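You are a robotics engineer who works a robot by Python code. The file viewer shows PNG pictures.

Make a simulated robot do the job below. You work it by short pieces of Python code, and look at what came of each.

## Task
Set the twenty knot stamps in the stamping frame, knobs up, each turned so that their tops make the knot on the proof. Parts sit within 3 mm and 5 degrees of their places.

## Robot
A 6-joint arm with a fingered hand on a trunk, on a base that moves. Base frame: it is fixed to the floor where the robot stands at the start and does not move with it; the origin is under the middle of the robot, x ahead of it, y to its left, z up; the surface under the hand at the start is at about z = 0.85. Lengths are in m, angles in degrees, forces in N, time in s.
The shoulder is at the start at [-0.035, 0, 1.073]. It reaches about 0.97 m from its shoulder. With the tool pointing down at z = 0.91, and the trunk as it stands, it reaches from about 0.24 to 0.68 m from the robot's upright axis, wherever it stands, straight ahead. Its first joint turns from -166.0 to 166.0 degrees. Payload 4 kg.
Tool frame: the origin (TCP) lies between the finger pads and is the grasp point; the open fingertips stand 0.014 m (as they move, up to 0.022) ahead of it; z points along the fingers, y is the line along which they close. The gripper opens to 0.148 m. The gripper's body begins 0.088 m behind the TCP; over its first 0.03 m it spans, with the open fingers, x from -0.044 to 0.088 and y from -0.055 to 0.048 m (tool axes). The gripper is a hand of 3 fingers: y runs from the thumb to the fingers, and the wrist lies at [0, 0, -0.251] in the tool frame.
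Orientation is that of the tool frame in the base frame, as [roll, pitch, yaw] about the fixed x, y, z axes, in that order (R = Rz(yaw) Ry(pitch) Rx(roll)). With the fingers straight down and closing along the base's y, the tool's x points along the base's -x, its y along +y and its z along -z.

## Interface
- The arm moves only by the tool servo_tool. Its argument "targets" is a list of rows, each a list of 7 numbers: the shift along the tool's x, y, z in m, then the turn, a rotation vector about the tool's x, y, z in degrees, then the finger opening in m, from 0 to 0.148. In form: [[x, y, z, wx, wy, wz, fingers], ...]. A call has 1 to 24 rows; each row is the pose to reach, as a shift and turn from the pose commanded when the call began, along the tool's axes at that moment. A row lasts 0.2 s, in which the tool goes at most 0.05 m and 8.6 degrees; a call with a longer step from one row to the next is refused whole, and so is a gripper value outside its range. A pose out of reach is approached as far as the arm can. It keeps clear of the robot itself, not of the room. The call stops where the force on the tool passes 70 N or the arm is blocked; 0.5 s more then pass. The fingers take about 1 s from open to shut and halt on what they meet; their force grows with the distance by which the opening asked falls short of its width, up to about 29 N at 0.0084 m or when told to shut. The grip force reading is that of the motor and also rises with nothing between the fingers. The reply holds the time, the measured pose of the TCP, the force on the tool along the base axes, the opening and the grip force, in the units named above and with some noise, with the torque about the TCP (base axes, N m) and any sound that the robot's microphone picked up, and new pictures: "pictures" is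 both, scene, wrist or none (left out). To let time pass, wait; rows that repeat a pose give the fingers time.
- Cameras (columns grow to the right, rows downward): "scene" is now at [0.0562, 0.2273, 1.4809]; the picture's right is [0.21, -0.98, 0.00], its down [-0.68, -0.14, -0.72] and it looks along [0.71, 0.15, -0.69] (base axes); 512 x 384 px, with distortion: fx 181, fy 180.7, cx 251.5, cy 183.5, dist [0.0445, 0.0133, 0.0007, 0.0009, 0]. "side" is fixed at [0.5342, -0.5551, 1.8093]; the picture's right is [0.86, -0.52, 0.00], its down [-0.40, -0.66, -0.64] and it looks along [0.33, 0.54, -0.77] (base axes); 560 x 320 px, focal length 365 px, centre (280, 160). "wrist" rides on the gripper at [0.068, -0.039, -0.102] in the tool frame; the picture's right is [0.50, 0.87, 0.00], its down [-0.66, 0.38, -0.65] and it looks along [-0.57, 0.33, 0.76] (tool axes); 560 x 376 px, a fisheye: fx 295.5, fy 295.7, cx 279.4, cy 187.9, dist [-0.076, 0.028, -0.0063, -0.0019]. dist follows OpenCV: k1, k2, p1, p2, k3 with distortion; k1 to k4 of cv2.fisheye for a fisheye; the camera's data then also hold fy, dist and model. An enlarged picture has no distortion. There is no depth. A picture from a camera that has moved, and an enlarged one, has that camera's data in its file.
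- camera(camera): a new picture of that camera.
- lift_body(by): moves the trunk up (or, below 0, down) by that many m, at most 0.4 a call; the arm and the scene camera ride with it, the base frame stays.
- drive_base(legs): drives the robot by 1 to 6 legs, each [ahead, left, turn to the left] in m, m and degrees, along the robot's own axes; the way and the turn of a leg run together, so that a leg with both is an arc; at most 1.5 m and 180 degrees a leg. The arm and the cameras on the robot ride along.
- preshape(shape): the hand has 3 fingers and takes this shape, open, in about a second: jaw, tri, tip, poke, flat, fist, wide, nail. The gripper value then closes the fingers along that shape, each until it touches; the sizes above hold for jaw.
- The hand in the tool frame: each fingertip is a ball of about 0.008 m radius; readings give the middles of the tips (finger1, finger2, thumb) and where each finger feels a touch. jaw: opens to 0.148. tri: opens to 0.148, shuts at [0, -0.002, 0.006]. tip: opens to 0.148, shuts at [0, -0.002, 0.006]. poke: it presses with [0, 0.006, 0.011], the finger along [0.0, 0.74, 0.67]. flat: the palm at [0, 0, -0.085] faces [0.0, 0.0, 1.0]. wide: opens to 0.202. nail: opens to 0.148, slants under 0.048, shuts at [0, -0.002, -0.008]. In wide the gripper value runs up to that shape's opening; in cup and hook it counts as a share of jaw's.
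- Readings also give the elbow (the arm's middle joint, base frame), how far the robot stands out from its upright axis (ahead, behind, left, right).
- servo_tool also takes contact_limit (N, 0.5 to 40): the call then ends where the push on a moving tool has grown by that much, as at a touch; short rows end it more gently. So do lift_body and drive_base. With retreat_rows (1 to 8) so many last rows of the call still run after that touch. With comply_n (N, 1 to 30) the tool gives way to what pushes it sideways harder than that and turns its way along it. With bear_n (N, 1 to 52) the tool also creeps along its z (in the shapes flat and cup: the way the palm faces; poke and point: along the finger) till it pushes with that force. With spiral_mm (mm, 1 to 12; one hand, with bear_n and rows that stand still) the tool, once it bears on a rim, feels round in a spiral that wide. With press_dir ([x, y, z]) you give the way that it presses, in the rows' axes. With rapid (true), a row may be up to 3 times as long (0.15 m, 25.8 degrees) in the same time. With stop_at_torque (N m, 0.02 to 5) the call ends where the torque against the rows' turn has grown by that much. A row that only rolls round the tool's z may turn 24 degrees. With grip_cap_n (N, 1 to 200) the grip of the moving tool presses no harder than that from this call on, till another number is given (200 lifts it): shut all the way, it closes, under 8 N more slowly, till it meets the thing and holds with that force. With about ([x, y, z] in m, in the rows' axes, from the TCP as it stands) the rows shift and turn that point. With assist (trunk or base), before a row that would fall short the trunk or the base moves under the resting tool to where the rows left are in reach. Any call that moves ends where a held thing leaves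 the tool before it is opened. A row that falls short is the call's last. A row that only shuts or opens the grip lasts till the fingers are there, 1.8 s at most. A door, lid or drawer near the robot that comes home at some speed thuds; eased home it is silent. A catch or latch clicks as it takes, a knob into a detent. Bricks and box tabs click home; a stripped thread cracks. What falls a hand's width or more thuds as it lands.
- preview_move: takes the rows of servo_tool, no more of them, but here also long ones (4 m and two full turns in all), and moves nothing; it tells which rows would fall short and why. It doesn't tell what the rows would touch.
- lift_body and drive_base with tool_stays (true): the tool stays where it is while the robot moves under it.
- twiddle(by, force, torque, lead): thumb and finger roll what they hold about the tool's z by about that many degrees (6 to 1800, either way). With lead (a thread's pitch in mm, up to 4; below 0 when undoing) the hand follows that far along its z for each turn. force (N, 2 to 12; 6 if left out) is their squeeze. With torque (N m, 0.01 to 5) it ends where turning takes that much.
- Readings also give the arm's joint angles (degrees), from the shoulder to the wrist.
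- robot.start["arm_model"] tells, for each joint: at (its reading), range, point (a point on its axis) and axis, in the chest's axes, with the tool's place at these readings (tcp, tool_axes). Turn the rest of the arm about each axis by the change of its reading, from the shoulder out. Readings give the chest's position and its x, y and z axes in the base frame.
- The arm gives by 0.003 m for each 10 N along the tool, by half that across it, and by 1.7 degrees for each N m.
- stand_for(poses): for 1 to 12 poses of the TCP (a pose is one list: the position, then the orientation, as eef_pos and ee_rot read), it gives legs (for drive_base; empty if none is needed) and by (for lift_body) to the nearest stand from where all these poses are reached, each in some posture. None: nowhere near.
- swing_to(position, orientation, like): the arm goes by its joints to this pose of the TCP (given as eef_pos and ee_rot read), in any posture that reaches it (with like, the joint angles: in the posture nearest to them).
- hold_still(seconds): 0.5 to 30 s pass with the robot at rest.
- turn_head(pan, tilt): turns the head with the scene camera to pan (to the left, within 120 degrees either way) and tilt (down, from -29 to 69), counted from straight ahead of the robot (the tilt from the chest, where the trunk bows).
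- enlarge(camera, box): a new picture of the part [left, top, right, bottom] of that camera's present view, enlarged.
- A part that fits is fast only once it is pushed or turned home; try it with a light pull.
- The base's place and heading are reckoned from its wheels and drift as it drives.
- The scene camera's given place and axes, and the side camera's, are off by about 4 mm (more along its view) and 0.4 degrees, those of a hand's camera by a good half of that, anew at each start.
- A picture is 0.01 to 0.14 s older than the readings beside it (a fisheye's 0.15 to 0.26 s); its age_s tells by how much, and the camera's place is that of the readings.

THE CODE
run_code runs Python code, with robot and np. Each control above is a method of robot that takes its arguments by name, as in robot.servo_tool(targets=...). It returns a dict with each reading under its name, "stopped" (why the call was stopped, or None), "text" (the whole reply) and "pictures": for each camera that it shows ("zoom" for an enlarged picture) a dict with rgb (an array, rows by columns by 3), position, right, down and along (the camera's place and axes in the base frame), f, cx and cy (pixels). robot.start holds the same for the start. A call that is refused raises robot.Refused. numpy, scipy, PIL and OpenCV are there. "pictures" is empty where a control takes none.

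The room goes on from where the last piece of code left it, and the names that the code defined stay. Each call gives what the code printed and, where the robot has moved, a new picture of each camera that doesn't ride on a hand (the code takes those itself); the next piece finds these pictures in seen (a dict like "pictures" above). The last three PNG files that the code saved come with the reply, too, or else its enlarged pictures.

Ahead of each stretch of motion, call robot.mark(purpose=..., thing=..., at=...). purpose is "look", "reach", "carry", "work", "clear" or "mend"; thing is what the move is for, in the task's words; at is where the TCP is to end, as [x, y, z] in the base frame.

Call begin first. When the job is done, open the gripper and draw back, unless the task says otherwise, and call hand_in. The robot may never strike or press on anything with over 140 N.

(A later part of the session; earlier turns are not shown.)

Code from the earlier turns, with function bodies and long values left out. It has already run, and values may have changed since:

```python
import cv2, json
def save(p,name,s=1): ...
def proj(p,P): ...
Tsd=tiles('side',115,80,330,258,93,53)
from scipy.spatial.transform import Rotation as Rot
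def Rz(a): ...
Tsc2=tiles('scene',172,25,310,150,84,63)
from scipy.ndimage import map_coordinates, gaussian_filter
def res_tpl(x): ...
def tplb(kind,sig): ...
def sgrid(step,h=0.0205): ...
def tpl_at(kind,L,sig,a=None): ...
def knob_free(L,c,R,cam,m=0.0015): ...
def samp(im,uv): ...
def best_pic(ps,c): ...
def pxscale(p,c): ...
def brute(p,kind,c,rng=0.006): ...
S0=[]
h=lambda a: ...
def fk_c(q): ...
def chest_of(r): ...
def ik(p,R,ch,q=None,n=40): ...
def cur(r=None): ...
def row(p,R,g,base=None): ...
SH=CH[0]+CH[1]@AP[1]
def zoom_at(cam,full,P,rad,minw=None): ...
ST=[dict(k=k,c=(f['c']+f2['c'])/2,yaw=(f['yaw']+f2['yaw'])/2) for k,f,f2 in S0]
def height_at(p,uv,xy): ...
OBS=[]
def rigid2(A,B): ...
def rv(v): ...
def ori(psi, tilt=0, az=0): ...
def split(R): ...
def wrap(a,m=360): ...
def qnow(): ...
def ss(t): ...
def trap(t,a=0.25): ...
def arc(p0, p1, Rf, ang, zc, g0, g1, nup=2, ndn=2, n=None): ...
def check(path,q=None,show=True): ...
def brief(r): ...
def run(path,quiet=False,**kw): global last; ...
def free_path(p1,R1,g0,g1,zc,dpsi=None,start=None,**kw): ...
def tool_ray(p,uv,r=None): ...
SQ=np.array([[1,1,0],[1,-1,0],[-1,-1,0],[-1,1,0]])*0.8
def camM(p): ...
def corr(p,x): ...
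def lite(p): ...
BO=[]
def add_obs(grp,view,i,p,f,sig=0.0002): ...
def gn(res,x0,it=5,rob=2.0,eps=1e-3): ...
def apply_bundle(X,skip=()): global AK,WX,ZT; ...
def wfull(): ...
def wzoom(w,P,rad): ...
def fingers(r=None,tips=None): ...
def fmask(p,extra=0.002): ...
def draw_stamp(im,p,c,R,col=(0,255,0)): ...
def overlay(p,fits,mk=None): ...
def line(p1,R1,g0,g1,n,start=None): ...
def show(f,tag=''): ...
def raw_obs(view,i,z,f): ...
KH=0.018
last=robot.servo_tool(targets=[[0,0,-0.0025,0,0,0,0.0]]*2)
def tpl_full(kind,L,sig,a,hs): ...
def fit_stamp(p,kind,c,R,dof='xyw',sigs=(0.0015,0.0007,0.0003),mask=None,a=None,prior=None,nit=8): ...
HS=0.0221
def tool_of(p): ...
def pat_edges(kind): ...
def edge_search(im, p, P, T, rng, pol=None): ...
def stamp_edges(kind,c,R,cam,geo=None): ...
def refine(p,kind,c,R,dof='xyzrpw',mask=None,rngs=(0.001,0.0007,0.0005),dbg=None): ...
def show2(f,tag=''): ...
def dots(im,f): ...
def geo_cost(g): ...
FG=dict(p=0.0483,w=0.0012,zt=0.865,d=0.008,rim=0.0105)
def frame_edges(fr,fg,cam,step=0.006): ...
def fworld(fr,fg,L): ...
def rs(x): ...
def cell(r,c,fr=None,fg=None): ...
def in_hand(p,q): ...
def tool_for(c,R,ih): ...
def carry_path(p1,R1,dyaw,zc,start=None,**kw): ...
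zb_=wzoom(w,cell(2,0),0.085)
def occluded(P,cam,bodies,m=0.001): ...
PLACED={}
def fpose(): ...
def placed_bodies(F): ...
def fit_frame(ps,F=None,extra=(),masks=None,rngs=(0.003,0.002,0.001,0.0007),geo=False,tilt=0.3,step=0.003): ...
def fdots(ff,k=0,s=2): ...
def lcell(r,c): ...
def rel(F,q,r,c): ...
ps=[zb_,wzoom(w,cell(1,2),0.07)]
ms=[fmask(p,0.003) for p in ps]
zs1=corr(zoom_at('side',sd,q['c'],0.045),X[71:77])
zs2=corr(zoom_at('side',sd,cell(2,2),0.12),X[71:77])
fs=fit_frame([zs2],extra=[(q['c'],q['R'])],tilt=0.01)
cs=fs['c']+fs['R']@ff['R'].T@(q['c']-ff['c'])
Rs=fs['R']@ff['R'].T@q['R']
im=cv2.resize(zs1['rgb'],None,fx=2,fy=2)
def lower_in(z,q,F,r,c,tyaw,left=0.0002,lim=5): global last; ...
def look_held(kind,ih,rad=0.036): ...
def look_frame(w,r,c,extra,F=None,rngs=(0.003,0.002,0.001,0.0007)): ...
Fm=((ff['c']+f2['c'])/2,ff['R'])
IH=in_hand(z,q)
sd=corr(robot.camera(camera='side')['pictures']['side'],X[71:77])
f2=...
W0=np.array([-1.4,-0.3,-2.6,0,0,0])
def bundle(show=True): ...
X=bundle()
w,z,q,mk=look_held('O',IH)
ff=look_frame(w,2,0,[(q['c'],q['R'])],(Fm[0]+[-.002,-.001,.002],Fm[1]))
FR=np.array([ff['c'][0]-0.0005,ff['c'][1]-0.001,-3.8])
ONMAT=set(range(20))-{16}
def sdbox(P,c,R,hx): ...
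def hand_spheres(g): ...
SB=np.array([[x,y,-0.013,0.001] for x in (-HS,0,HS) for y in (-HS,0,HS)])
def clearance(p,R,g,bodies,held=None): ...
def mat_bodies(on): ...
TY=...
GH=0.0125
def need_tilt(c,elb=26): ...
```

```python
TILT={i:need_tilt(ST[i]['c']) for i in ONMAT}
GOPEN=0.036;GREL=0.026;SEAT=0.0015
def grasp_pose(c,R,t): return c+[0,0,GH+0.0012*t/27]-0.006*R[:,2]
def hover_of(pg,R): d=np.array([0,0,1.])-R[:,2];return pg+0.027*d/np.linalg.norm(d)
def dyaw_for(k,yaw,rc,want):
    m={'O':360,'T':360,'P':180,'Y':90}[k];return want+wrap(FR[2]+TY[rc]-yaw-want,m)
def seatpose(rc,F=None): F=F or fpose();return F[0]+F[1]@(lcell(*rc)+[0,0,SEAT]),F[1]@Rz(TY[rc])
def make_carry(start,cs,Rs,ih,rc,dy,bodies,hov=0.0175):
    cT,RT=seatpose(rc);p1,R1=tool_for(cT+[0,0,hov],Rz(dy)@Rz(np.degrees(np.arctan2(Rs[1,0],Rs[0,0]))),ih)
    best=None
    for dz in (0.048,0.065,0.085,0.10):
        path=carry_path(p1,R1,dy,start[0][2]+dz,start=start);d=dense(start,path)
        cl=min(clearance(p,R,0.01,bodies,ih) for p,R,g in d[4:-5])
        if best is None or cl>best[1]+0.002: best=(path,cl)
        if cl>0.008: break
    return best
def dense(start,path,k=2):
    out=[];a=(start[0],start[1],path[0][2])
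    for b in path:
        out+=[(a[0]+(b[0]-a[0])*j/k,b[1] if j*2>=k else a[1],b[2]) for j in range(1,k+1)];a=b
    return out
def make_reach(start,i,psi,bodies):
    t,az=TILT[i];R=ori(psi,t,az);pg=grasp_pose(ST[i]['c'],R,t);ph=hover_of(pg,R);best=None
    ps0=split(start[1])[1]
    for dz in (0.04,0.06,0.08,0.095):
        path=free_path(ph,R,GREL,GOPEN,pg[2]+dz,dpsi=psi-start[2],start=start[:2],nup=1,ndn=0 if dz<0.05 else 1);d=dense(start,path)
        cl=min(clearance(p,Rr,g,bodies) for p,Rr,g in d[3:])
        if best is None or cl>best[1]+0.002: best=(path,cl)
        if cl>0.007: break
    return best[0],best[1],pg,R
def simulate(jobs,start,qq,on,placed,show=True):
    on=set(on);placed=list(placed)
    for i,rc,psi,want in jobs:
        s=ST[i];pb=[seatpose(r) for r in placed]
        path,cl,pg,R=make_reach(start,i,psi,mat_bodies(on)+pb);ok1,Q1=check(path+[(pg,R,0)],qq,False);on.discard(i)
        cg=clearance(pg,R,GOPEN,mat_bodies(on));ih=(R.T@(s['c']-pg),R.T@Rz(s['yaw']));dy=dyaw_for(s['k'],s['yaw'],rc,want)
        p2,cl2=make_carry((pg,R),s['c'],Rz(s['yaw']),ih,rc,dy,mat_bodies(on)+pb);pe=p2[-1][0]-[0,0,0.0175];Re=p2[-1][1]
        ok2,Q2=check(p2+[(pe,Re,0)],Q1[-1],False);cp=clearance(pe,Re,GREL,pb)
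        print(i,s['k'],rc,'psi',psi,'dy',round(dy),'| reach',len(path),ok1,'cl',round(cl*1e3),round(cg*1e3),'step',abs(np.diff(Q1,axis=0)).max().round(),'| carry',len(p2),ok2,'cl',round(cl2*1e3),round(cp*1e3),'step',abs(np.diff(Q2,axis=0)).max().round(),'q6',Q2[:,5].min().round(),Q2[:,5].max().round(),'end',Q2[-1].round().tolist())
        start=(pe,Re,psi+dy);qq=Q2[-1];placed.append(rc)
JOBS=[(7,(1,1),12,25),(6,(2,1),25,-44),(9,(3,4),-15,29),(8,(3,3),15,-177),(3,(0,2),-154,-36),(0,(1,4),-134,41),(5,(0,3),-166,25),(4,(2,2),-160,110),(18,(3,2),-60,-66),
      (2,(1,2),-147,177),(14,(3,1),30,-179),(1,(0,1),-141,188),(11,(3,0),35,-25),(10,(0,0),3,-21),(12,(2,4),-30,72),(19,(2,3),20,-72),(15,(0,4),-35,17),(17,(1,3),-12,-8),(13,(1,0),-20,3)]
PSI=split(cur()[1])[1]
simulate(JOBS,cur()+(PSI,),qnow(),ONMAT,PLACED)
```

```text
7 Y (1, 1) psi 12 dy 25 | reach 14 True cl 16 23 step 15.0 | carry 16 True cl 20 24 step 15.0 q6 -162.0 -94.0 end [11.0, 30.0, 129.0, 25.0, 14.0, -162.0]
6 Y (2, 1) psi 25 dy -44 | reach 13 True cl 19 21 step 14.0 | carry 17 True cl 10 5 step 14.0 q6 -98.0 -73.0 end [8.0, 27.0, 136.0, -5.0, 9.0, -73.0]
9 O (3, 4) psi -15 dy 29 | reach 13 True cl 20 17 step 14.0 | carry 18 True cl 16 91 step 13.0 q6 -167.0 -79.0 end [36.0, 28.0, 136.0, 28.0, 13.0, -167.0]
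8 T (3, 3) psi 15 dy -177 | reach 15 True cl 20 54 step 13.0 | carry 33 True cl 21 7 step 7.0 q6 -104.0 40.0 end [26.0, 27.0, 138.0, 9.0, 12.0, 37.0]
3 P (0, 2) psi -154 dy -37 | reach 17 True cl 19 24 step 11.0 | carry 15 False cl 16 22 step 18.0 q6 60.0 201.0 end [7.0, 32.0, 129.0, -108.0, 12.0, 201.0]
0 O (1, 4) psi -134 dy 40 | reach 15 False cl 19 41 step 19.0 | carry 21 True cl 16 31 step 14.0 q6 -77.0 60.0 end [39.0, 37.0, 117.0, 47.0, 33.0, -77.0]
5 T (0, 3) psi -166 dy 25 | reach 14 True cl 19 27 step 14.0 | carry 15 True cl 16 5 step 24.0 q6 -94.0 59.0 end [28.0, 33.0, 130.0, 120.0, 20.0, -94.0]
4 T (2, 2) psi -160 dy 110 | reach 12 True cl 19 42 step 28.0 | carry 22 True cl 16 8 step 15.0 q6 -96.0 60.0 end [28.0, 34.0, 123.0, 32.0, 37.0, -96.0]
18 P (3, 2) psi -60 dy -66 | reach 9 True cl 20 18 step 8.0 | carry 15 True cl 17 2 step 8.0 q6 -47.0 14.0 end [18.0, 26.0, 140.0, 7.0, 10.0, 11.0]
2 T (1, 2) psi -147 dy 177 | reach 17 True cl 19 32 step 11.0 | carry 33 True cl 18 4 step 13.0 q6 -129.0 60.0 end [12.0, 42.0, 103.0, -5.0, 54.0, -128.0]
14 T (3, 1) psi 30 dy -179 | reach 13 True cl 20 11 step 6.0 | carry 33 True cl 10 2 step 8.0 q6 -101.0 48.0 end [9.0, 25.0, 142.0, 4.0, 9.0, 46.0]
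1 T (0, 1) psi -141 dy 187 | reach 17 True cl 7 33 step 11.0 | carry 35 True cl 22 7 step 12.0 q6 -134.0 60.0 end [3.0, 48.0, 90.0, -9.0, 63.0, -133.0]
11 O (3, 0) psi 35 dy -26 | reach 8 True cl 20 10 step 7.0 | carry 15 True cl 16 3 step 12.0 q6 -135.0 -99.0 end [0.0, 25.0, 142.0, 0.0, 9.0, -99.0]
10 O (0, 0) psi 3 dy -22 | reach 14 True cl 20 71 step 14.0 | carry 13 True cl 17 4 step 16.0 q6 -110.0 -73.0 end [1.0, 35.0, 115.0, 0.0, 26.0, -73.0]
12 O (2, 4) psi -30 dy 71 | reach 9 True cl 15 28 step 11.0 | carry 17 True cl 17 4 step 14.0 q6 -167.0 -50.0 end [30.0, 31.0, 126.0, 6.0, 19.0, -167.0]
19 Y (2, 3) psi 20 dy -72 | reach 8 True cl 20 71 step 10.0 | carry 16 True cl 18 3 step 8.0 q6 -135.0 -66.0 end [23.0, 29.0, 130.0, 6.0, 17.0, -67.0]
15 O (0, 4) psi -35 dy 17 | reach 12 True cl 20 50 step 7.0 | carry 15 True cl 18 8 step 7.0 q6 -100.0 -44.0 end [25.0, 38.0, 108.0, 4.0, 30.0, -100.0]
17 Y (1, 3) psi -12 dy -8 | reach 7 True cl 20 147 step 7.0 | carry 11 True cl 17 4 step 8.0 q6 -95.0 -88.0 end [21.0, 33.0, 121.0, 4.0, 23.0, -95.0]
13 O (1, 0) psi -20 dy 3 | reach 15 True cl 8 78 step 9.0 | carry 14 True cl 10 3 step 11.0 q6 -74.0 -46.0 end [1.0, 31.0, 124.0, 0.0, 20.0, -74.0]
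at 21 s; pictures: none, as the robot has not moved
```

```python
def best_psi(i,rc,psi0,want,span=20):
    s=ST[i];t,az=TILT[i];pb=placed_bodies(fpose());mb=mat_bodies(ONMAT-{i});dy=dyaw_for(s['k'],s['yaw'],rc,want);out=[]
    for psi in np.arange(psi0-span,psi0+span+1,2):
        R=ori(psi,t,az);pg=grasp_pose(s['c'],R,t);ih=(R.T@(s['c']-pg),R.T@Rz(s['yaw']));pe,Re=tool_for(*seatpose(rc),ih)
        c1=clearance(pg,R,GOPEN,mb);c2=clearance(pe,Re,GREL,pb);out.append((min(c1,0.008)+min(c2,0.008)-abs(psi-psi0)*5e-5,psi,c1,c2))
    return max(out)[1:]
def tool_now(): return tool_of(robot.camera(camera='wrist')['pictures']['wrist'])
NAME={'O':'orange','T':'teal','P':'purple','Y':'yellow'};VIEW=[10];J=None
def psi_now():
    global PSI
    PSI=PSI+wrap(split(cur()[1])[1]-PSI);return PSI
def reach(i,rc,psi0,want,span=20,grel=None,release=True):
    global J,last
    psi,c1,c2=best_psi(i,rc,psi0,want,span);start=tool_now()+(psi_now(),);grel=grel or GREL
    path,cl,pg,R=make_reach(start,i,psi,mat_bodies(ONMAT)+placed_bodies(fpose()))
    path=[(p,Rr,max(g,grel)) for p,Rr,g in path];ok,Q=check(path+[(pg,R,0)],show=False)
    print('job',i,rc,'psi',psi,'clear pick/place/path',round(c1*1e3,1),round(c2*1e3,1),round(cl*1e3),'ik',ok,len(path))
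    assert ok and cl>0.004
    J=dict(i=i,rc=rc,want=want,R=R,psi=psi)
    if release:
        robot.mark(purpose='clear',thing='knot stamp set in the stamping frame',at=list(start[0]))
        last=robot.servo_tool(targets=[[0,0,0,0,0,0,grel]])
        if last['stopped']: brief(last)
    robot.mark(purpose='reach',thing=NAME[ST[i]['k']]+' knot stamp',at=list(pg))
    go(path+[path[-1]],start[:2]);globals()['PSI']=psi
def go(path,base,**kw):
    global last
    nch=int(np.ceil(len(path)/24));m=int(np.ceil(len(path)/nch))
    for a in range(0,len(path),m):
        ch=path[a:a+m];last=robot.servo_tool(targets=[row(p,R,g,base) for p,R,g in ch],**kw);base=ch[-1][:2]
        if last['stopped'] or 'sound' in last['text'] or 'short' in last['text']: print(last['text'])
        if last['stopped']: break
    return not last['stopped']
def look_pick(collect=True):
    i=J['i'];s=ST[i];w=wfull();z=wzoom(w,s['c'],0.04);mk=fmask(z);f=fit_stamp(z,s['k'],s['c'],Rz(s['yaw']),mask=mk);q=refine(z,s['k'],f['c'],f['R'],'xyzw',mask=mk)
    print('pick fit: d',((q['c']-s['c'])*1e3).round(1),'dyaw',round(wrap(q['yaw']-s['yaw']),1),'err',round(f['err']),round(f['bad'],2),round(q['err'],3),round(q['bad'],2),q['n'])
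    J.update(z=z,q=q,ok=f['bad']<0.15 and q['bad']<0.3 and q['n']>150 and np.linalg.norm(q['c']-s['c'])<0.007);J['im']=dots(overlay(z,[q],mk),q)
    if collect and J['ok']:
        VIEW[0]+=1;n=0
        for j in sorted(ONMAT,key=lambda j:np.linalg.norm(ST[j]['c']-s['c'])):
            u=proj(w,ST[j]['c'])[0]
            if n>=4 or not(60<u[0]<500 and 40<u[1]<320): continue
            zz=wzoom(w,ST[j]['c'],0.04);g=fit_stamp(zz,ST[j]['k'],ST[j]['c']+(q['c']-s['c'])*[1,1,0],Rz(ST[j]['yaw']),'xywa',mask=fmask(zz),sigs=(0.001,0.0004),nit=5)
            if g['bad']<0.03 and g['n']>7000: raw_obs(VIEW[0],j,zz,g);n+=1
    return J['ok']
def side_frame(rcs=None):
    sd=corr(robot.camera(camera='side')['pictures']['side'],X[71:77]);zf=corr(zoom_at('side',sd,cell(1.5,2),0.15),X[71:77]);out=[]
    for rc in (rcs if rcs is not None else PLACED):
        c=FS_[0]+FS_[1]@(lcell(*rc)+[0,0,SEAT]);zz=corr(zoom_at('side',sd,c,0.05),X[71:77]);k=PLACED[rc]['k']
        f=fit_stamp(zz,k,c,FS_[1]@Rz(TY[rc]),sigs=(0.001,0.0005),nit=5);d=FS_[1].T@(f['c']-c)*1e3
        out.append((rc,d[:2].round(1).tolist(),round(wrap(f['yaw']-FSY-TY[rc]),1),round(f['bad'],2)))
    print('side check',out);return zf
FS_=(np.array([0.5437,0.1446,0.8618]),Rz(-3.82));FSY=-3.82
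reach(9,(3,4),5,29,grel=0.03);brief(last);look_pick();save(J['im'],'a.png',1.2)
sd=robot.camera(camera='side')['pictures']['side'];save(zoom_at('side',corr(sd,X[71:77]),cell(2,0),0.06),'b.png',1.6)
```

```text
job 9 (3, 4) psi 5 clear pick/place/path 24.9 224.8 20 ik True 13
{'t': 25.9, 'eef_pos': [0.9014, 0.1969, 0.918], 'ee_rot': [-179.5, 3.6, -174.9], 'contact_force': [-0.6, -0.7, 0.2], 'grip_width': 0.036, 'gripper_force': 0.1, 'joint angles': [4.1, 71.1, 0.0, 30.3, 0.3, 70.7, -99.1], 'stopped': None} []
pick fit: d [-2.1  2.6 -0.8] dyaw -0.0 err 6 0.0 0.037 0.02 550
at 26 s; pictures: scene, side, a.png, b.png
```

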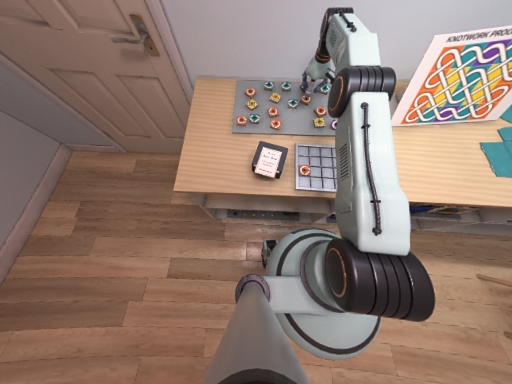

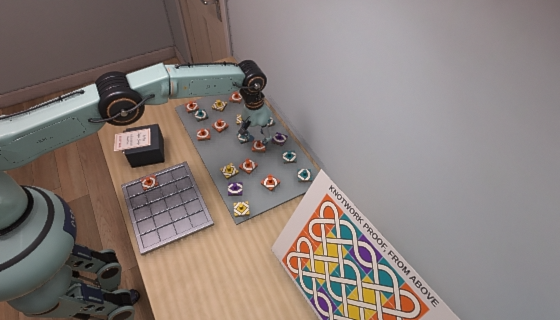

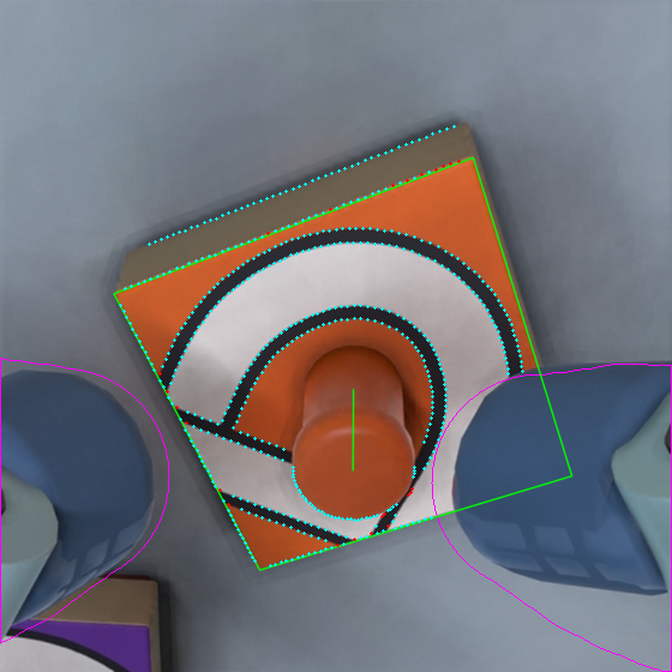

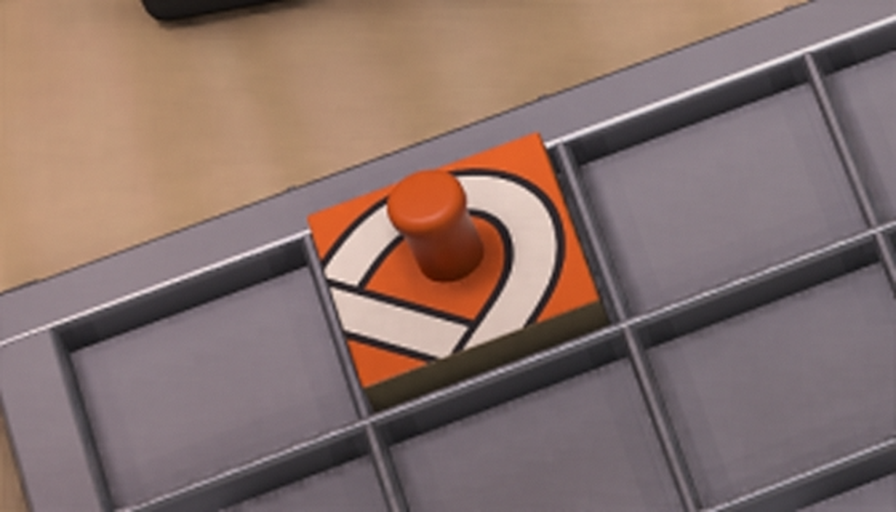

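```python
TOUCH=[]
def grasp():
    global last,IH
    assert J['ok'];i=J['i'];z,q=J['z'],J['q'];t,Rt=tool_of(z['raw']);R=J['R'];pg=grasp_pose(q['c'],R,TILT[i][0]);ph=hover_of(pg,R)
    lat=t-ph;lat=lat-(lat@(ph-pg))*(ph-pg)/0.027**2;M=Rot.from_matrix(Rt@R.T).as_rotvec(degrees=True)
    path=[(pg+(t-lat-pg)*a+lat*b,rv(M*b)@R,g) for a,b,g in ((0.72,0.2,0.036),(0.33,0,0.033),(0.08,0,0.030),(0,0,0.027),(0,0,0.0),(0,0,0.0),(0,0,0.0))]
    last=robot.servo_tool(targets=[row(p,Rr,g,(t,Rt)) for p,Rr,g in path],grip_cap_n=10);brief(last);print(last['fingertips'])
    IH=(R.T@(q['c']-pg),R.T@q['R']);return seen_in_hand()
def seen_in_hand():
    global IH
    k=ST[J['i']]['k'];w,z,q,mk=look_held(k,IH);IH=in_hand(z,q);J.update(z=z,q=q,w=w,im2=dots(overlay(z,[q],mk),q))
    show2(q,'held');print('  in hand',(IH[0]*1e3).round(1))
    try: TOUCH.append((J['i'],np.array(last['touch'],float),IH,np.array(last['fingertips'])))
    except Exception as e: pass
    return q['bad']<0.3 and q['n']>100
side_frame()
print({k:v for k,v in last.items() if k not in ('text','pictures')}.keys())
grasp();save(J['im2'],'a.png',1.2);print(TOUCH)
```

```text
side check [((2, 0), [-1.8, 1.3], -0.1, 0.0)]
dict_keys(['stopped', 't', 'eef_pos', 'ee_rot', 'contact_force', 'ft_torque', 'grip_width', 'gripper_force', 'shape', 'fingertips', 'joint angles', 'elbow', "joints allow a turn about the tool's z of", 'trunk travel left (down, up)', 'robot x, y, heading', 'stands out', 'chest position', 'chest axes', 'head pan, tilt', 'stops so far'])
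{'t': 28.6, 'eef_pos': [0.8982, 0.2018, 0.8907], 'ee_rot': [-179.4, 4.1, -175.3], 'contact_force': [-0.2, -0.1, -0.8], 'grip_width': 0.0072, 'gripper_force': 6.6, 'joint angles': [3.6, 71.0, 0.0, 35.2, 0.3, 65.4, -98.1], 'stopped': None} ['touch: [[0.0048, 0.0026, 0.0068], [-0.0045, 0.0027, 0.005], [0.0007, -0.0051, 0.0054]]']
[[0.0102, 0.0049, 0.0062], [-0.0104, 0.0052, 0.0056], [0.0003, -0.0117, 0.0068]]
held [0.8997 0.2025 0.874 ] yaw 147.97 lean [-2.   0.5] err 0.045 bad 0.03 303 sd [0.02 0.01 0.03 0.04 0.04 0.03]
  in hand [-1.4  1.3 16.6]
[(9, array([[ 0.0048,  0.0026,  0.0068],
       [-0.0045,  0.0027,  0.005 ],
       [ 0.0007, -0.0051,  0.0054]]), (array([-0.00141564,  0.00127601,  0.01664667]), array([[ 8.01074001e-01,  5.97458227e-01, -3.63883531e-02],
       [ 5.97864373e-01, -8.01597198e-01,  3.50801732e-04],
       [-2.89592125e-02, -2.20363181e-02, -9.99337663e-01]])), array([[ 0.0102,  0.0049,  0.0062],
       [-0.0104,  0.0052,  0.0056],
       [ 0.0003, -0.0117,  0.0068]]))]
at 29 s; pictures: scene, side, a.png
```

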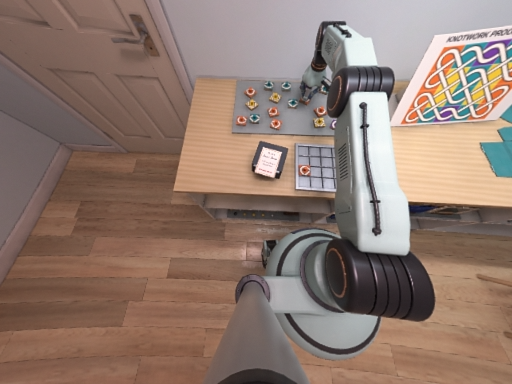

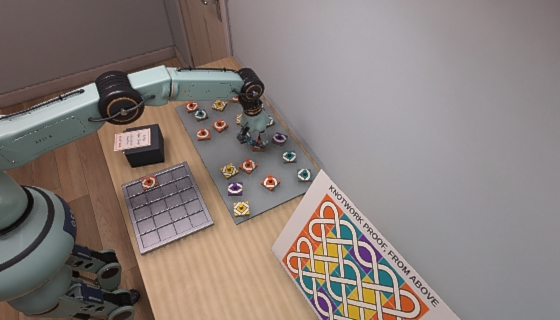

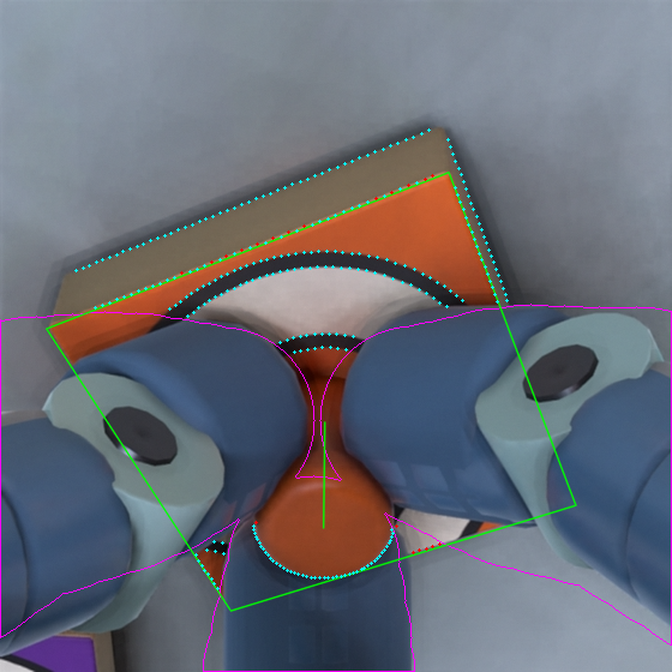

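```python
SX=X[71:77].copy()
ts=[corr(p,SX) for p in Tsd if 0<proj(p,cell(1.5,2))[0][0]+200 and proj(p,cell(1.5,2))[0][0]<760 and -200<proj(p,cell(1.5,2))[0][1]<520]
PL_=dict(PLACED);PLACED.clear();fs=fit_frame(ts,tilt=0.05,rngs=(0.003,0.002,0.001,0.001,0.0007));PLACED.update(PL_);show2(fs);FS_=fs['F'];FSY=fs['yaw'];X[71:77]=SX;side_frame()
def carry():
    global IH
    i=J['i'];s=ST[i];rc=J['rc'];q=J['q'];start=tool_of(J['z']['raw']);ONMAT.discard(i);dy=dyaw_for(s['k'],q['yaw'],rc,J['want'])
    path,cl=make_carry(start,q['c'],q['R'],IH,rc,dy,mat_bodies(ONMAT)+placed_bodies(fpose()));ok,Q=check(path+[(path[-1][0]-[0,0,0.018],path[-1][1],0)],show=False)
    print('carry dy',round(dy),'clear',round(cl*1e3),'ik',ok,len(path),'q6',Q[:,5].min().round(),Q[:,5].max().round(),'step',abs(np.diff(Q,axis=0)).max().round());assert ok and cl>0.004
    robot.mark(purpose='carry',thing=NAME[s['k']]+' knot stamp to the stamping frame',at=list(path[-1][0]-[0,0,0.0175]))
    okk=go(path+[path[-1]]*2,start);globals()['PSI']=PSI+dy;brief(last)
    return okk and look_place()
def look_place():
    rc=J['rc'];ok=seen_in_hand();q=J['q'];ff=look_frame(J['w'],*rc,[(q['c'],q['R'])]);show2(ff,'frame');J['ff']=ff;J['F']=ff['F']
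    d,a=rel(ff['F'],dict(c=q['c'],R=q['R']@Rz(-TY[rc])),*rc);J['rel']=(d,a);print('  offset',(d*1e3).round(1),'turn',a.round(1),ff['byG'])
    return ok and ff['bad']<0.35 and ff['n']>100 and np.hypot(*d[:2])<0.008
def side_held():
    q,F=J['q'],J['F'];cs=FS_[0]+FS_[1]@F[1].T@(q['c']-F[0]);Rs=FS_[1]@F[1].T@q['R']
    sd=corr(robot.camera(camera='side')['pictures']['side'],SX);zs1=corr(zoom_at('side',sd,cs,0.045),SX);im=cv2.resize(zs1['rgb'],None,fx=2,fy=2)
    for dz in (0,-0.0107): cv2.polylines(im,[np.round((proj(zs1,cs+(SQ/0.8*HS+[0,0,dz])@Rs.T)*2+.5)*16).astype(np.int32)],True,(0,255,0),1,cv2.LINE_AA,4)
    return im
print(carry());save(J['im2'],'a.png',1.2);save(fdots(J['ff']),'b.png',0.8);save(side_held(),'c.png')
```

```text
[0.542  0.1471 0.8601] yaw -4.02 lean [ 0.  -0.2] err 0.111 bad 0.01 1114 sd [0.01 0.05 0.07 0.01 0.01 0.01]
side check [((2, 0), [-0.3, -0.0], 0.1, 0.0)]
carry dy 28 clear 17 ik False 18 q6 -176.0 -98.0 step 13.0
Traceback (most recent call last):
  File "code41", line 22, in <module>
    print(carry());save(J['im2'],'a.png',1.2);save(fdots(J['ff']),'b.png',0.8);save(side_held(),'c.png')
          ~~~~~^^
  File "code41", line 9, in carry
    print('carry dy',round(dy),'clear',round(cl*1e3),'ik',ok,len(path),'q6',Q[:,5].min().round(),Q[:,5].max().round(),'step',abs(np.diff(Q,axis=0)).max().round());assert ok and cl>0.004
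                                                                                                                                                                          ^^^^^^^^^^^^^^^
AssertionError
at 29 s; pictures: 262_zoom.png, 263_zoom.png
```

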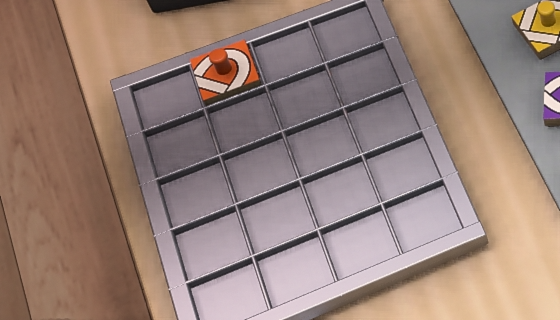

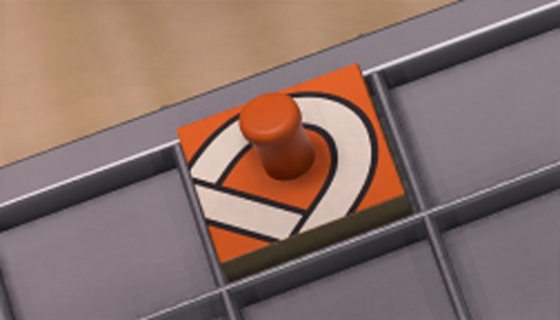

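```python
J['rc']=(1,4)
print(carry());save(J['im2'],'a.png',1.2);save(fdots(J['ff']),'b.png',0.8);save(side_held(),'c.png')
```

```text
carry dy 28 clear 18 ik True 15 q6 -160.0 -98.0 step 14.0
{'t': 32.2, 'eef_pos': [0.5608, 0.0468, 0.9012], 'ee_rot': [-179.9, 2.1, -147.2], 'contact_force': [-0.2, 0.4, -0.3], 'grip_width': 0.0078, 'gripper_force': 7.6, 'joint angles': [28.4, 32.1, 0.0, 118.8, 9.2, 24.6, -159.2], 'stopped': None} ['touch: [[0.0052, 0.0031, 0.0063], [-0.0047, 0.0027, 0.0049], [0.0001, -0.0053, 0.0048]]']
held [0.5628 0.048  0.8859] yaw 177.06 lean [-0.4  1. ] err 0.042 bad 0.1 294 sd [0.01 0.02 0.03 0.04 0.04 0.03]
  in hand [-1.5  0.6 16.3]
frame [0.5422 0.1439 0.8682] yaw -3.59 lean [ 1.4 -0.1] err 0.26 bad 0.2 273 sd [0.02 0.05 0.05 0.02 0.03 0.02]
  offset [ 1.9  2.5 13.4] turn [-1.  -1.9  0.6] [0.29, 0.3, 0.22]
True
at 32 s; pictures: scene, side, a.png, b.png, c.png
```

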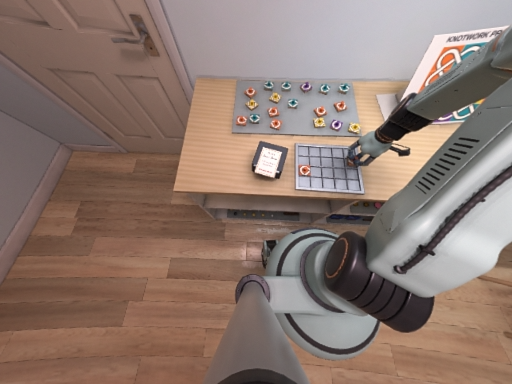

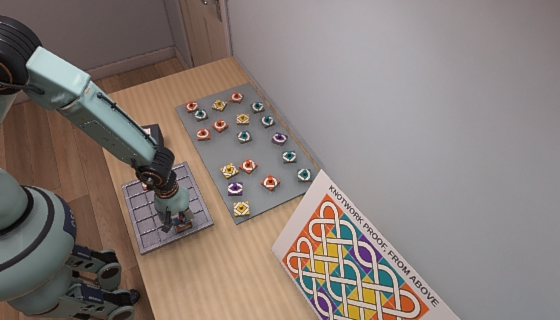

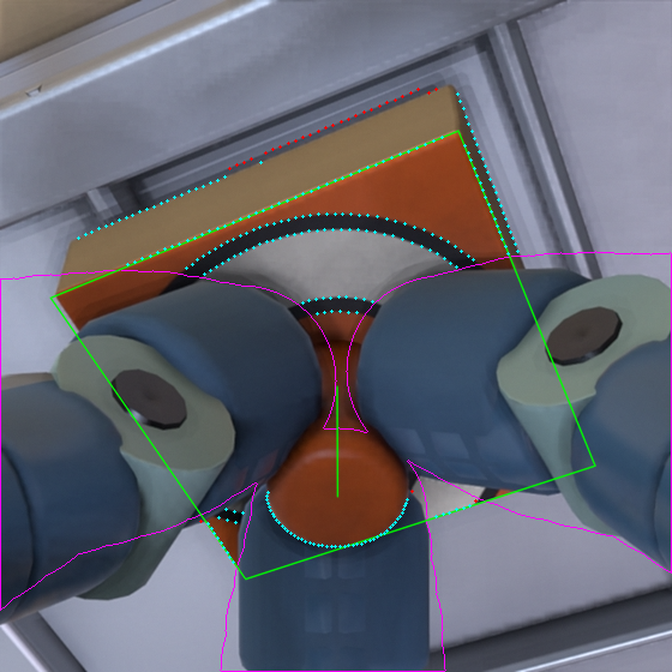

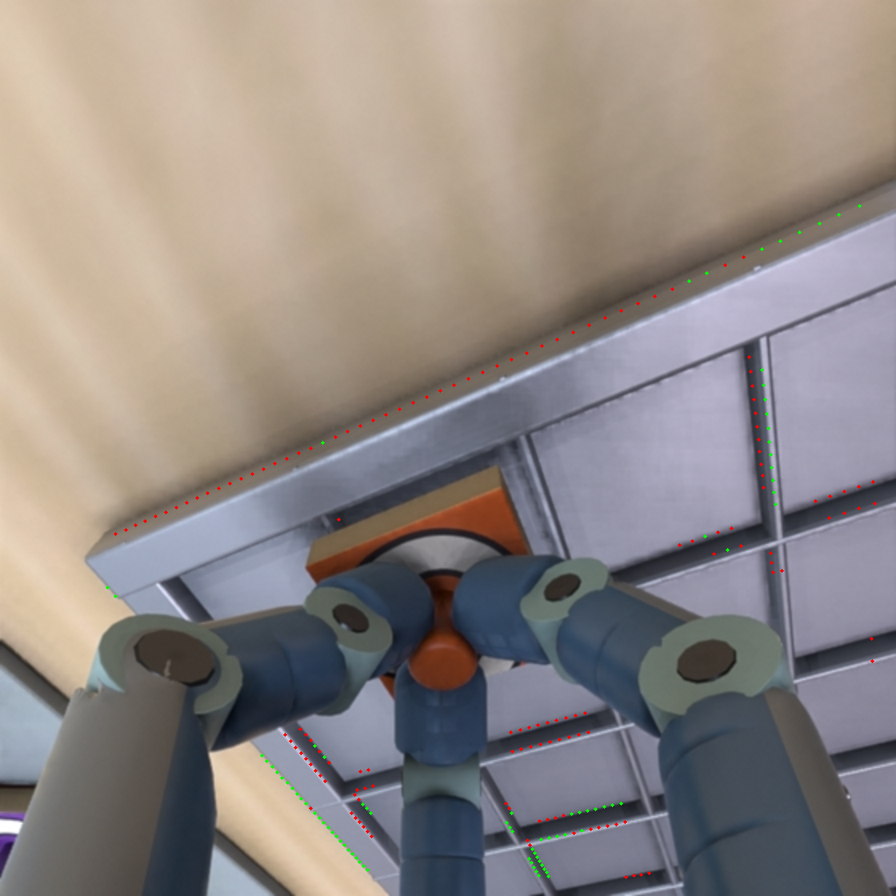

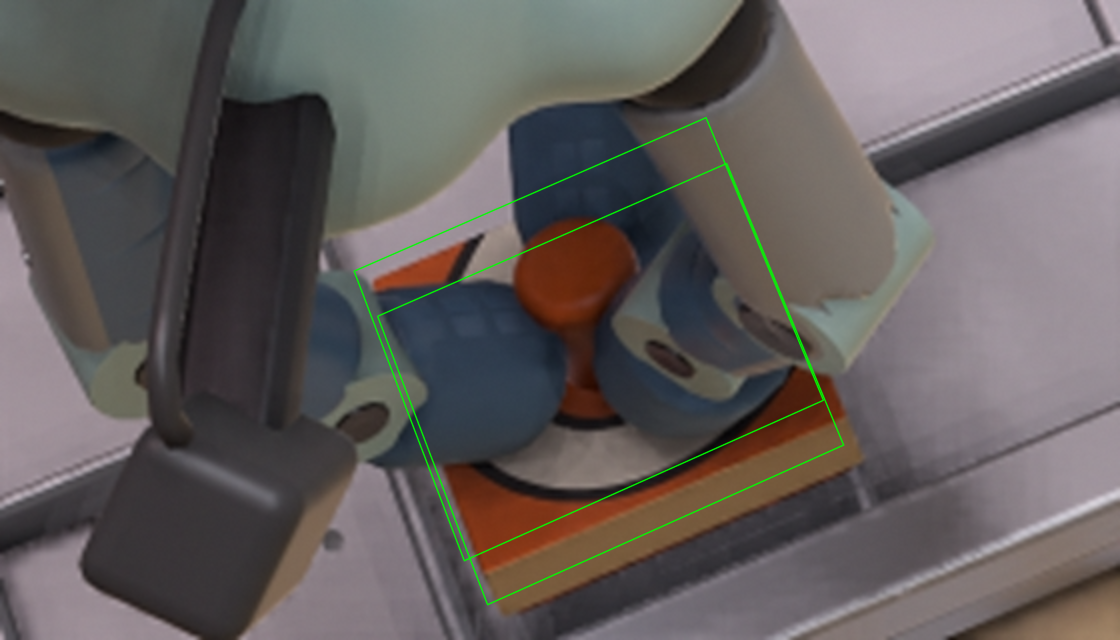

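```python
w=J['w'];F0=fpose()
P1=F0[0]+F0[1]@np.array([-FG['p'],-2.5*FG['p']-0.005,0]);P2=F0[0]+F0[1]@np.array([-FG['p'],-1.5*FG['p'],0]);P3=F0[0]+F0[1]@np.array([2*FG['p']+0.003,-2.5*FG['p']-0.003,0])
zz=[wzoom(w,P,0.02) for P in (P1,P2,P3)]
save(np.hstack([z_['rgb'] for z_ in zz]),'a.png');save(w,'b.png',2)
```

```text
at 32 s; pictures: a.png, b.png
```

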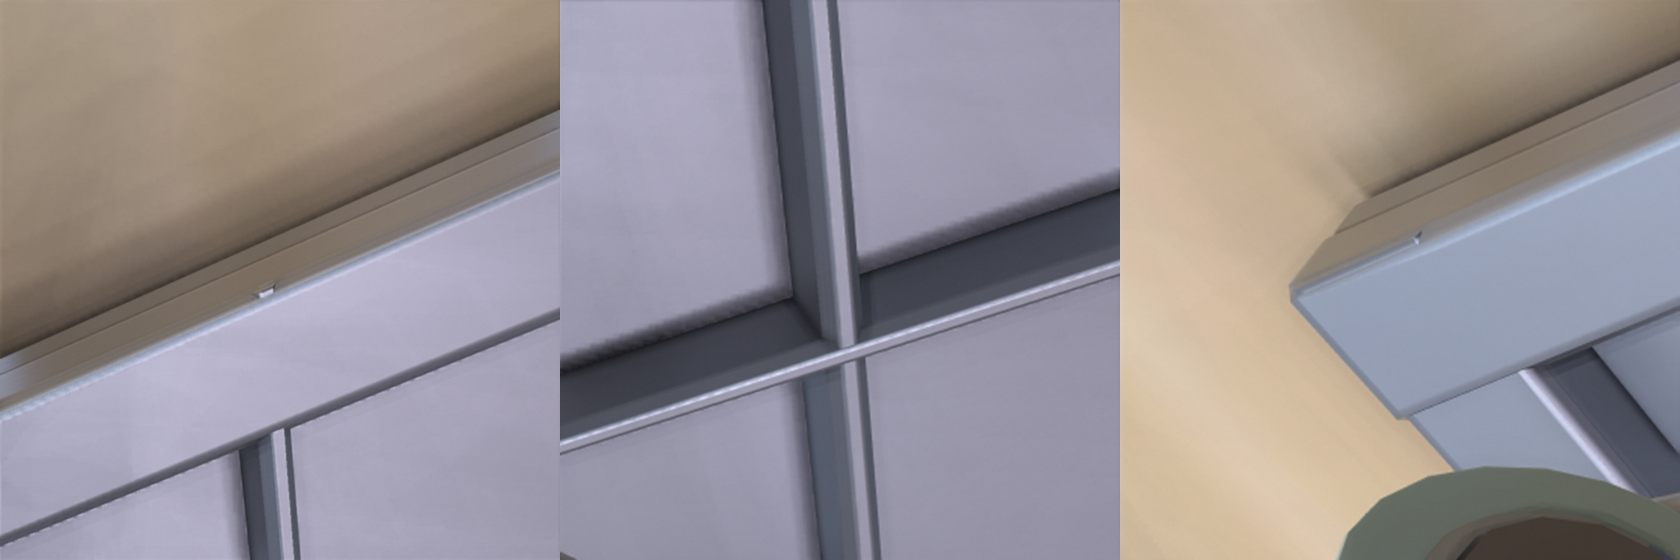

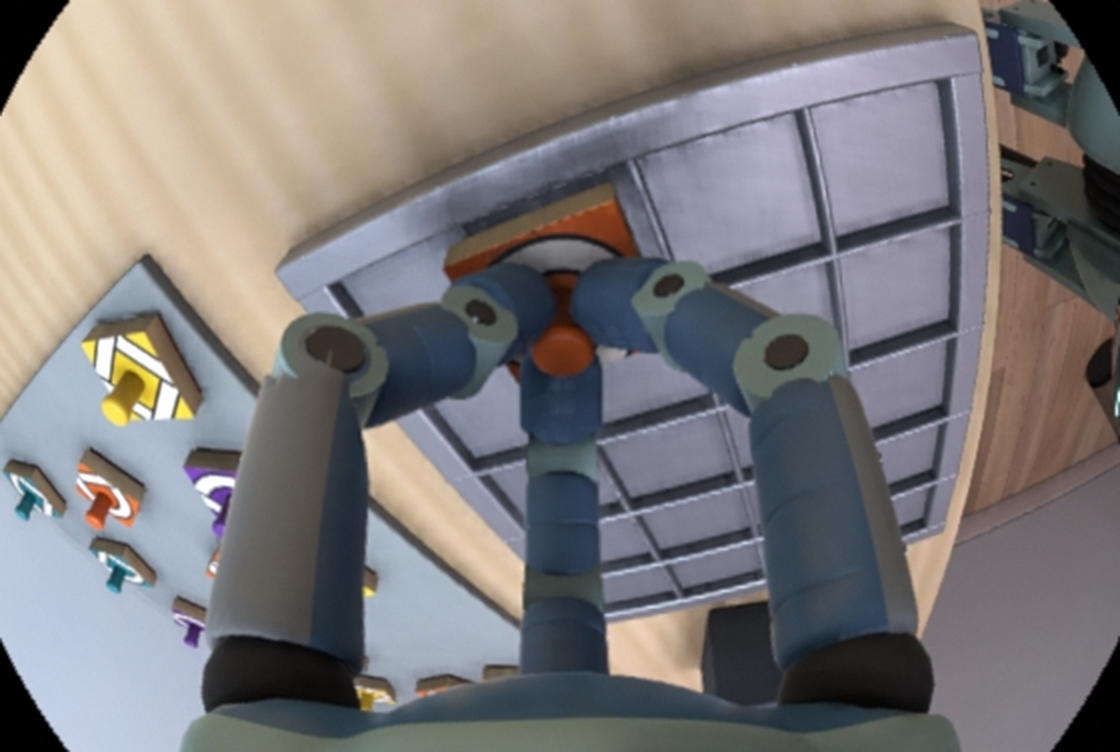

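```python
G2=dict(p=48.45,w=1.25,tx=0.6,ty=0.6,hx=9.3,hy=9.6,rx=11.2,ry=11.2,ox=9.0,oy=9.6,b=4.0)  # mm; heights above the cell floor
GK=list(G2);GV=np.array([G2[k] for k in GK],float)
def fmodel(step=0.003):
    # each sample: base point + linear in the geometry vector
    B=[];Mx=[];T=[];Nn=[];G=[];CE=[];ix={k:i for i,k in enumerate(GK)};Z=np.array([0,0,1.])
    def add(base,terms,t,n,g,ce):
        M=np.zeros((3,len(GK)))
        for k,v in terms: M[:,ix[k]]+=np.array(v)*1e-3
        for b in base: B.append(b);Mx.append(M);T.append(t);Nn.append(n);G.append(g);CE.append(ce)
    s=np.arange(-0.018,0.0181,step)[:,None]
    for r in range(4):
        for c in range(5):
            m=np.array([1.5-r,2-c,0])
            for nx,ny in ((1,0),(-1,0),(0,1),(0,-1)):
                n=np.array([nx,ny,0.]);t=np.array([-ny,nx,0.]);inner=0<=r-nx<4 and 0<=c-ny<5;a='x' if nx else 'y'
                add(s*t,[('p',m+n/2),('w',-n)],t,n,0,r*5+c)
                if inner: add(s*t,[('p',m+n/2),('t'+a,-n),('h'+a,Z)],t,n,1,r*5+c)
    for nx,ny,hh,ll in ((1,0,2,2.5),(-1,0,2,2.5),(0,1,2.5,2),(0,-1,2.5,2)):
        n=np.array([nx,ny,0.]);t=np.array([-ny,nx,0.]);a='x' if nx else 'y';L=np.arange(-ll*0.048,ll*0.048,step)[:,None]*t
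        add(L,[('p',n*hh),('r'+a,n),('o'+a,Z)],t,n,2,-1)
    return [np.array(v) for v in (B,Mx,T,Nn,G,CE)]
FM=fmodel()
def frame_samples(p,F,bodies,mk):
    B,Mx,T,Nn,G,CE=FM;L=B+Mx@GV;P=F[0]+L@F[1].T;e=(p['position']-P)@F[1];fac=(e*Nn).sum(1)/e[:,2];uv=proj(p,P);H,W=p['rgb'].shape[:2]
    ok=(uv[:,0]>8)&(uv[:,0]<W-8)&(uv[:,1]>8)&(uv[:,1]<H-8)&((P-p['position'])@p['along']>0.03)&(e[:,2]/np.linalg.norm(e,axis=1)>0.45)
    ok&=np.where(G==0,(fac<-0.03)&~np.isin(CE,[r*5+c for r,c in PLACED]),np.where(G==1,True,fac<-0.05))
    ok[ok]=~occluded(P[ok],p['position'],bodies,0.001)
    if mk is not None and ok.any(): ok[ok]=mk(P[ok],uv[ok],0.001)
    PO=np.where((G==0)[:,None],-Nn,np.where((G==1)[:,None],Nn,0))
    return ok,PO
def fit_frame2(ps,F,extra=(),masks=None,geo=(),span=4,tilt=0.15,rngs=(0.0008,0.0006,0.0005)):
    global GV
    B,Mx,T,Nn,G,CE=FM;gv=GV.copy();ims=[cv2.GaussianBlur(p['rgb'].astype(np.float32),(0,0),0.7) for p in ps];masks=masks or [None]*len(ps)
    bodies=[(F[0]+F[1]@v['c2'],F[1]@Rz(v['yaw'])) for v in PLACED.values()]+list(extra);SS=[frame_samples(p,F,bodies,m) for p,m in zip(ps,masks)];sc_=None
    if span:
        g=np.arange(-span,span+.01,0.5);Hs=np.stack(np.meshgrid(g,g,g,indexing='ij'),-1).reshape(-1,3);score=np.zeros(len(Hs));L=B+Mx@gv
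        for p,im,(ok,PO) in zip(ps,ims,SS):
            if ok.sum()<5: continue
            k=np.where(ok)[0][::2];P=F[0]+L[k]@F[1].T;uv=proj(p,P);t=proj(p,P+T[k]@F[1].T*1e-4)-uv;t/=np.linalg.norm(t,axis=1)[:,None];n=np.stack([-t[:,1],t[:,0]],-1)
            Jn=np.stack([((proj(p,P+d*1e-3)-uv)*n).sum(1) for d in np.eye(3)],-1);m=int(abs(Jn).sum(1).max()*span)+3;s=np.arange(-m,m+1)
            I=samp(im,(uv[:,None]+n[:,None]*s[None,:,None]).reshape(-1,2)).reshape(len(k),len(s),3);D=np.gradient(I,axis=1);Gm=np.linalg.norm(D,axis=2)
            sg=np.sign(((proj(p,P+PO[k]@F[1].T*1e-4)-uv)*n).sum(1))*(np.linalg.norm(PO[k],axis=1)>0);Gm=np.where(D.sum(2)*sg[:,None]<0,0,np.minimum(Gm,25));Gm=gaussian_filter(Gm,(0,0.8))
            score+=Gm[np.arange(len(k))[:,None],np.round(Jn@Hs.T).astype(int)+m].sum(0)
        score=score/score.max();b=Hs[np.argmax(score-0.002*(Hs**2).sum(1))];sc_=score[np.linalg.norm(Hs-b,axis=1)>2.5].max();F=(F[0]+b*1e-3,F[1])
    gi=[GK.index(k) for k in geo]
    for rng in rngs:
        D=[];L=B+Mx@gv
        for p,im,(ok,PO) in zip(ps,ims,SS):
            if ok.sum()<5: continue
            n,q,st,sc=edge_search(im,p,F[0]+L[ok]@F[1].T,T[ok]@F[1].T,rng,PO[ok]@F[1].T);D.append((p,L[ok],n,q,np.clip((st-3)/10,0,1),sc,G[ok],Mx[ok][:,:,gi]))
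        def pose(x): return F[0]+x[:3]*1e-3,rv(x[3:6])@F[1]
        def rs(x):
            c,R=pose(x);return np.concatenate([((proj(p,c+(L+M@x[6:])@R.T)-q)*n).sum(1)/sc/0.00012*wt for p,L,n,q,wt,sc,G_,M in D]+[np.degrees(R[:2,2])/tilt*3])
        x,r,Jm=gn(rs,np.zeros(6+len(gi)),3,rob=1.5);F=pose(x);gv[gi]+=x[6:]
    wt=np.concatenate([d[4] for d in D]);Gc=np.concatenate([d[6] for d in D]);ok=wt>.5;r=r[:-2][ok]/wt[ok]*0.12
    return dict(F=F,c=F[0],R=F[1],yaw=float(np.degrees(np.arctan2(F[1][1,0],F[1][0,0]))),err=float(np.median(abs(r))),bad=float((abs(r)>.4).mean()),n=int(ok.sum()),sd=np.sqrt(np.diag(np.linalg.pinv(Jm.T@Jm))),gv=gv,D=D,second=sc_,
        byG=[(int((Gc[ok]==k).sum()),round(float(np.median(abs(r[Gc[ok]==k]))),2)) if (Gc[ok]==k).any() else None for k in range(3)],hit=float(ok.mean()))
def lc2(r,c,zz=0.014): return np.array([(1.5-r)*GV[0]*1e-3,(2-c)*GV[0]*1e-3,zz])
for rc,v in PLACED.items(): v['c2']=lc2(*rc)
def frame_zooms(w,F,rc,nmax=6):
    cand=[]
    for r in np.arange(-0.25,3.3,0.25):
        for c in np.arange(-0.25,4.3,0.25):
            P=F[0]+F[1]@lc2(r,c,0.005);u=proj(w,P)[0];d=P-w['position']
            if 45<u[0]<515 and 25<u[1]<290 and d@w['along']/np.linalg.norm(d)>0.7: cand.append((np.linalg.norm(d)+0.5*np.hypot(r-rc[0],c-rc[1])*0.048,P))
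    cand.sort(key=lambda a:a[0]);sel=[]
    for _,P in cand:
        if all(np.linalg.norm(P-Q)>0.068 for Q in sel) and len(sel)<nmax: sel.append(P)
    return [wzoom(w,P,0.05) for P in sel]
F2=(np.array([FR[0],FR[1],FG['zt']-0.008]),Rz(-3.85));q=J['q']
pz=frame_zooms(w,F2,(1,4));ms=[fmask(p,0.002) for p in pz]
ff=fit_frame2(pz,F2,[(q['c'],q['R'])],ms);show2(ff);print(ff['byG'],ff['second'],ff['hit'])
fg=fit_frame2(pz,ff['F'],[(q['c'],q['R'])],ms,geo=GK[1:10],span=0,rngs=(0.0008,0.0006,0.0005,0.0005,0.0004));show2(fg);print(fg['byG'],dict(zip(GK,fg['gv'].round(2))))
def mosaic(ff):
    ims=[fdots(ff,k,1) for k in range(min(6,len(ff['D'])))];ims+=[np.zeros_like(ims[0])]*(6-len(ims));return np.vstack([np.hstack(ims[:3]),np.hstack(ims[3:])])
def fdots(ff,k=0,s=2):
    p,L,n,q,wt,sc,G,dL=ff['D'][k];im=cv2.resize(p['rgb'],None,fx=s,fy=s);u=proj(p,ff['c']+L@ff['R'].T);e=abs(((u-q)*n).sum(1))/sc
    for a,b,w_ in zip(u,e,wt): cv2.circle(im,(int(a[0]*s+s/2),int(a[1]*s+s/2)),s,(0,255,0) if b<0.0003 and w_>.5 else (255,0,0),-1)
    return im
save(mosaic(fg),'a.png')
for f_ in (ff,fg): print((f_['R'].T@(q['c']-f_['c'])-lc2(1,4))*1e3)
```

```text
[0.5425 0.1472 0.8558] yaw -3.98 lean [-0.1  0.2] err 0.133 bad 0.08 739 sd [0.01 0.02 0.01 0.01 0.01 0.01]
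[(252, 0.27), (399, 0.1), (88, 0.09)] 0.6462365671368392 0.8714622641509434
 [0.5426 0.148  0.8571] yaw -4.02 lean [-0.1 -0. ] err 0.027 bad 0.01 807 sd [0.01 0.03 0.03 0.01 0.01 0.01 0.02 0.01 0.01 0.05 0.02 0.33 0.   0.44
 0.  ]
[(312, 0.03), (406, 0.03), (89, 0.02)] {'p': np.float64(48.45), 'w': np.float64(1.53), 'tx': np.float64(0.54), 'ty': np.float64(0.44), 'hx': np.float64(7.62), 'hy': np.float64(7.61), 'rx': np.float64(11.37), 'ry': np.float64(11.2), 'ox': np.float64(7.68), 'oy': np.float64(9.6), 'b': np.float64(4.0)}
[ 2.95142721 -0.79560621 15.7847023 ]
[ 3.02008956 -1.50312128 14.78706507]
at 32 s; pictures: a.png
```

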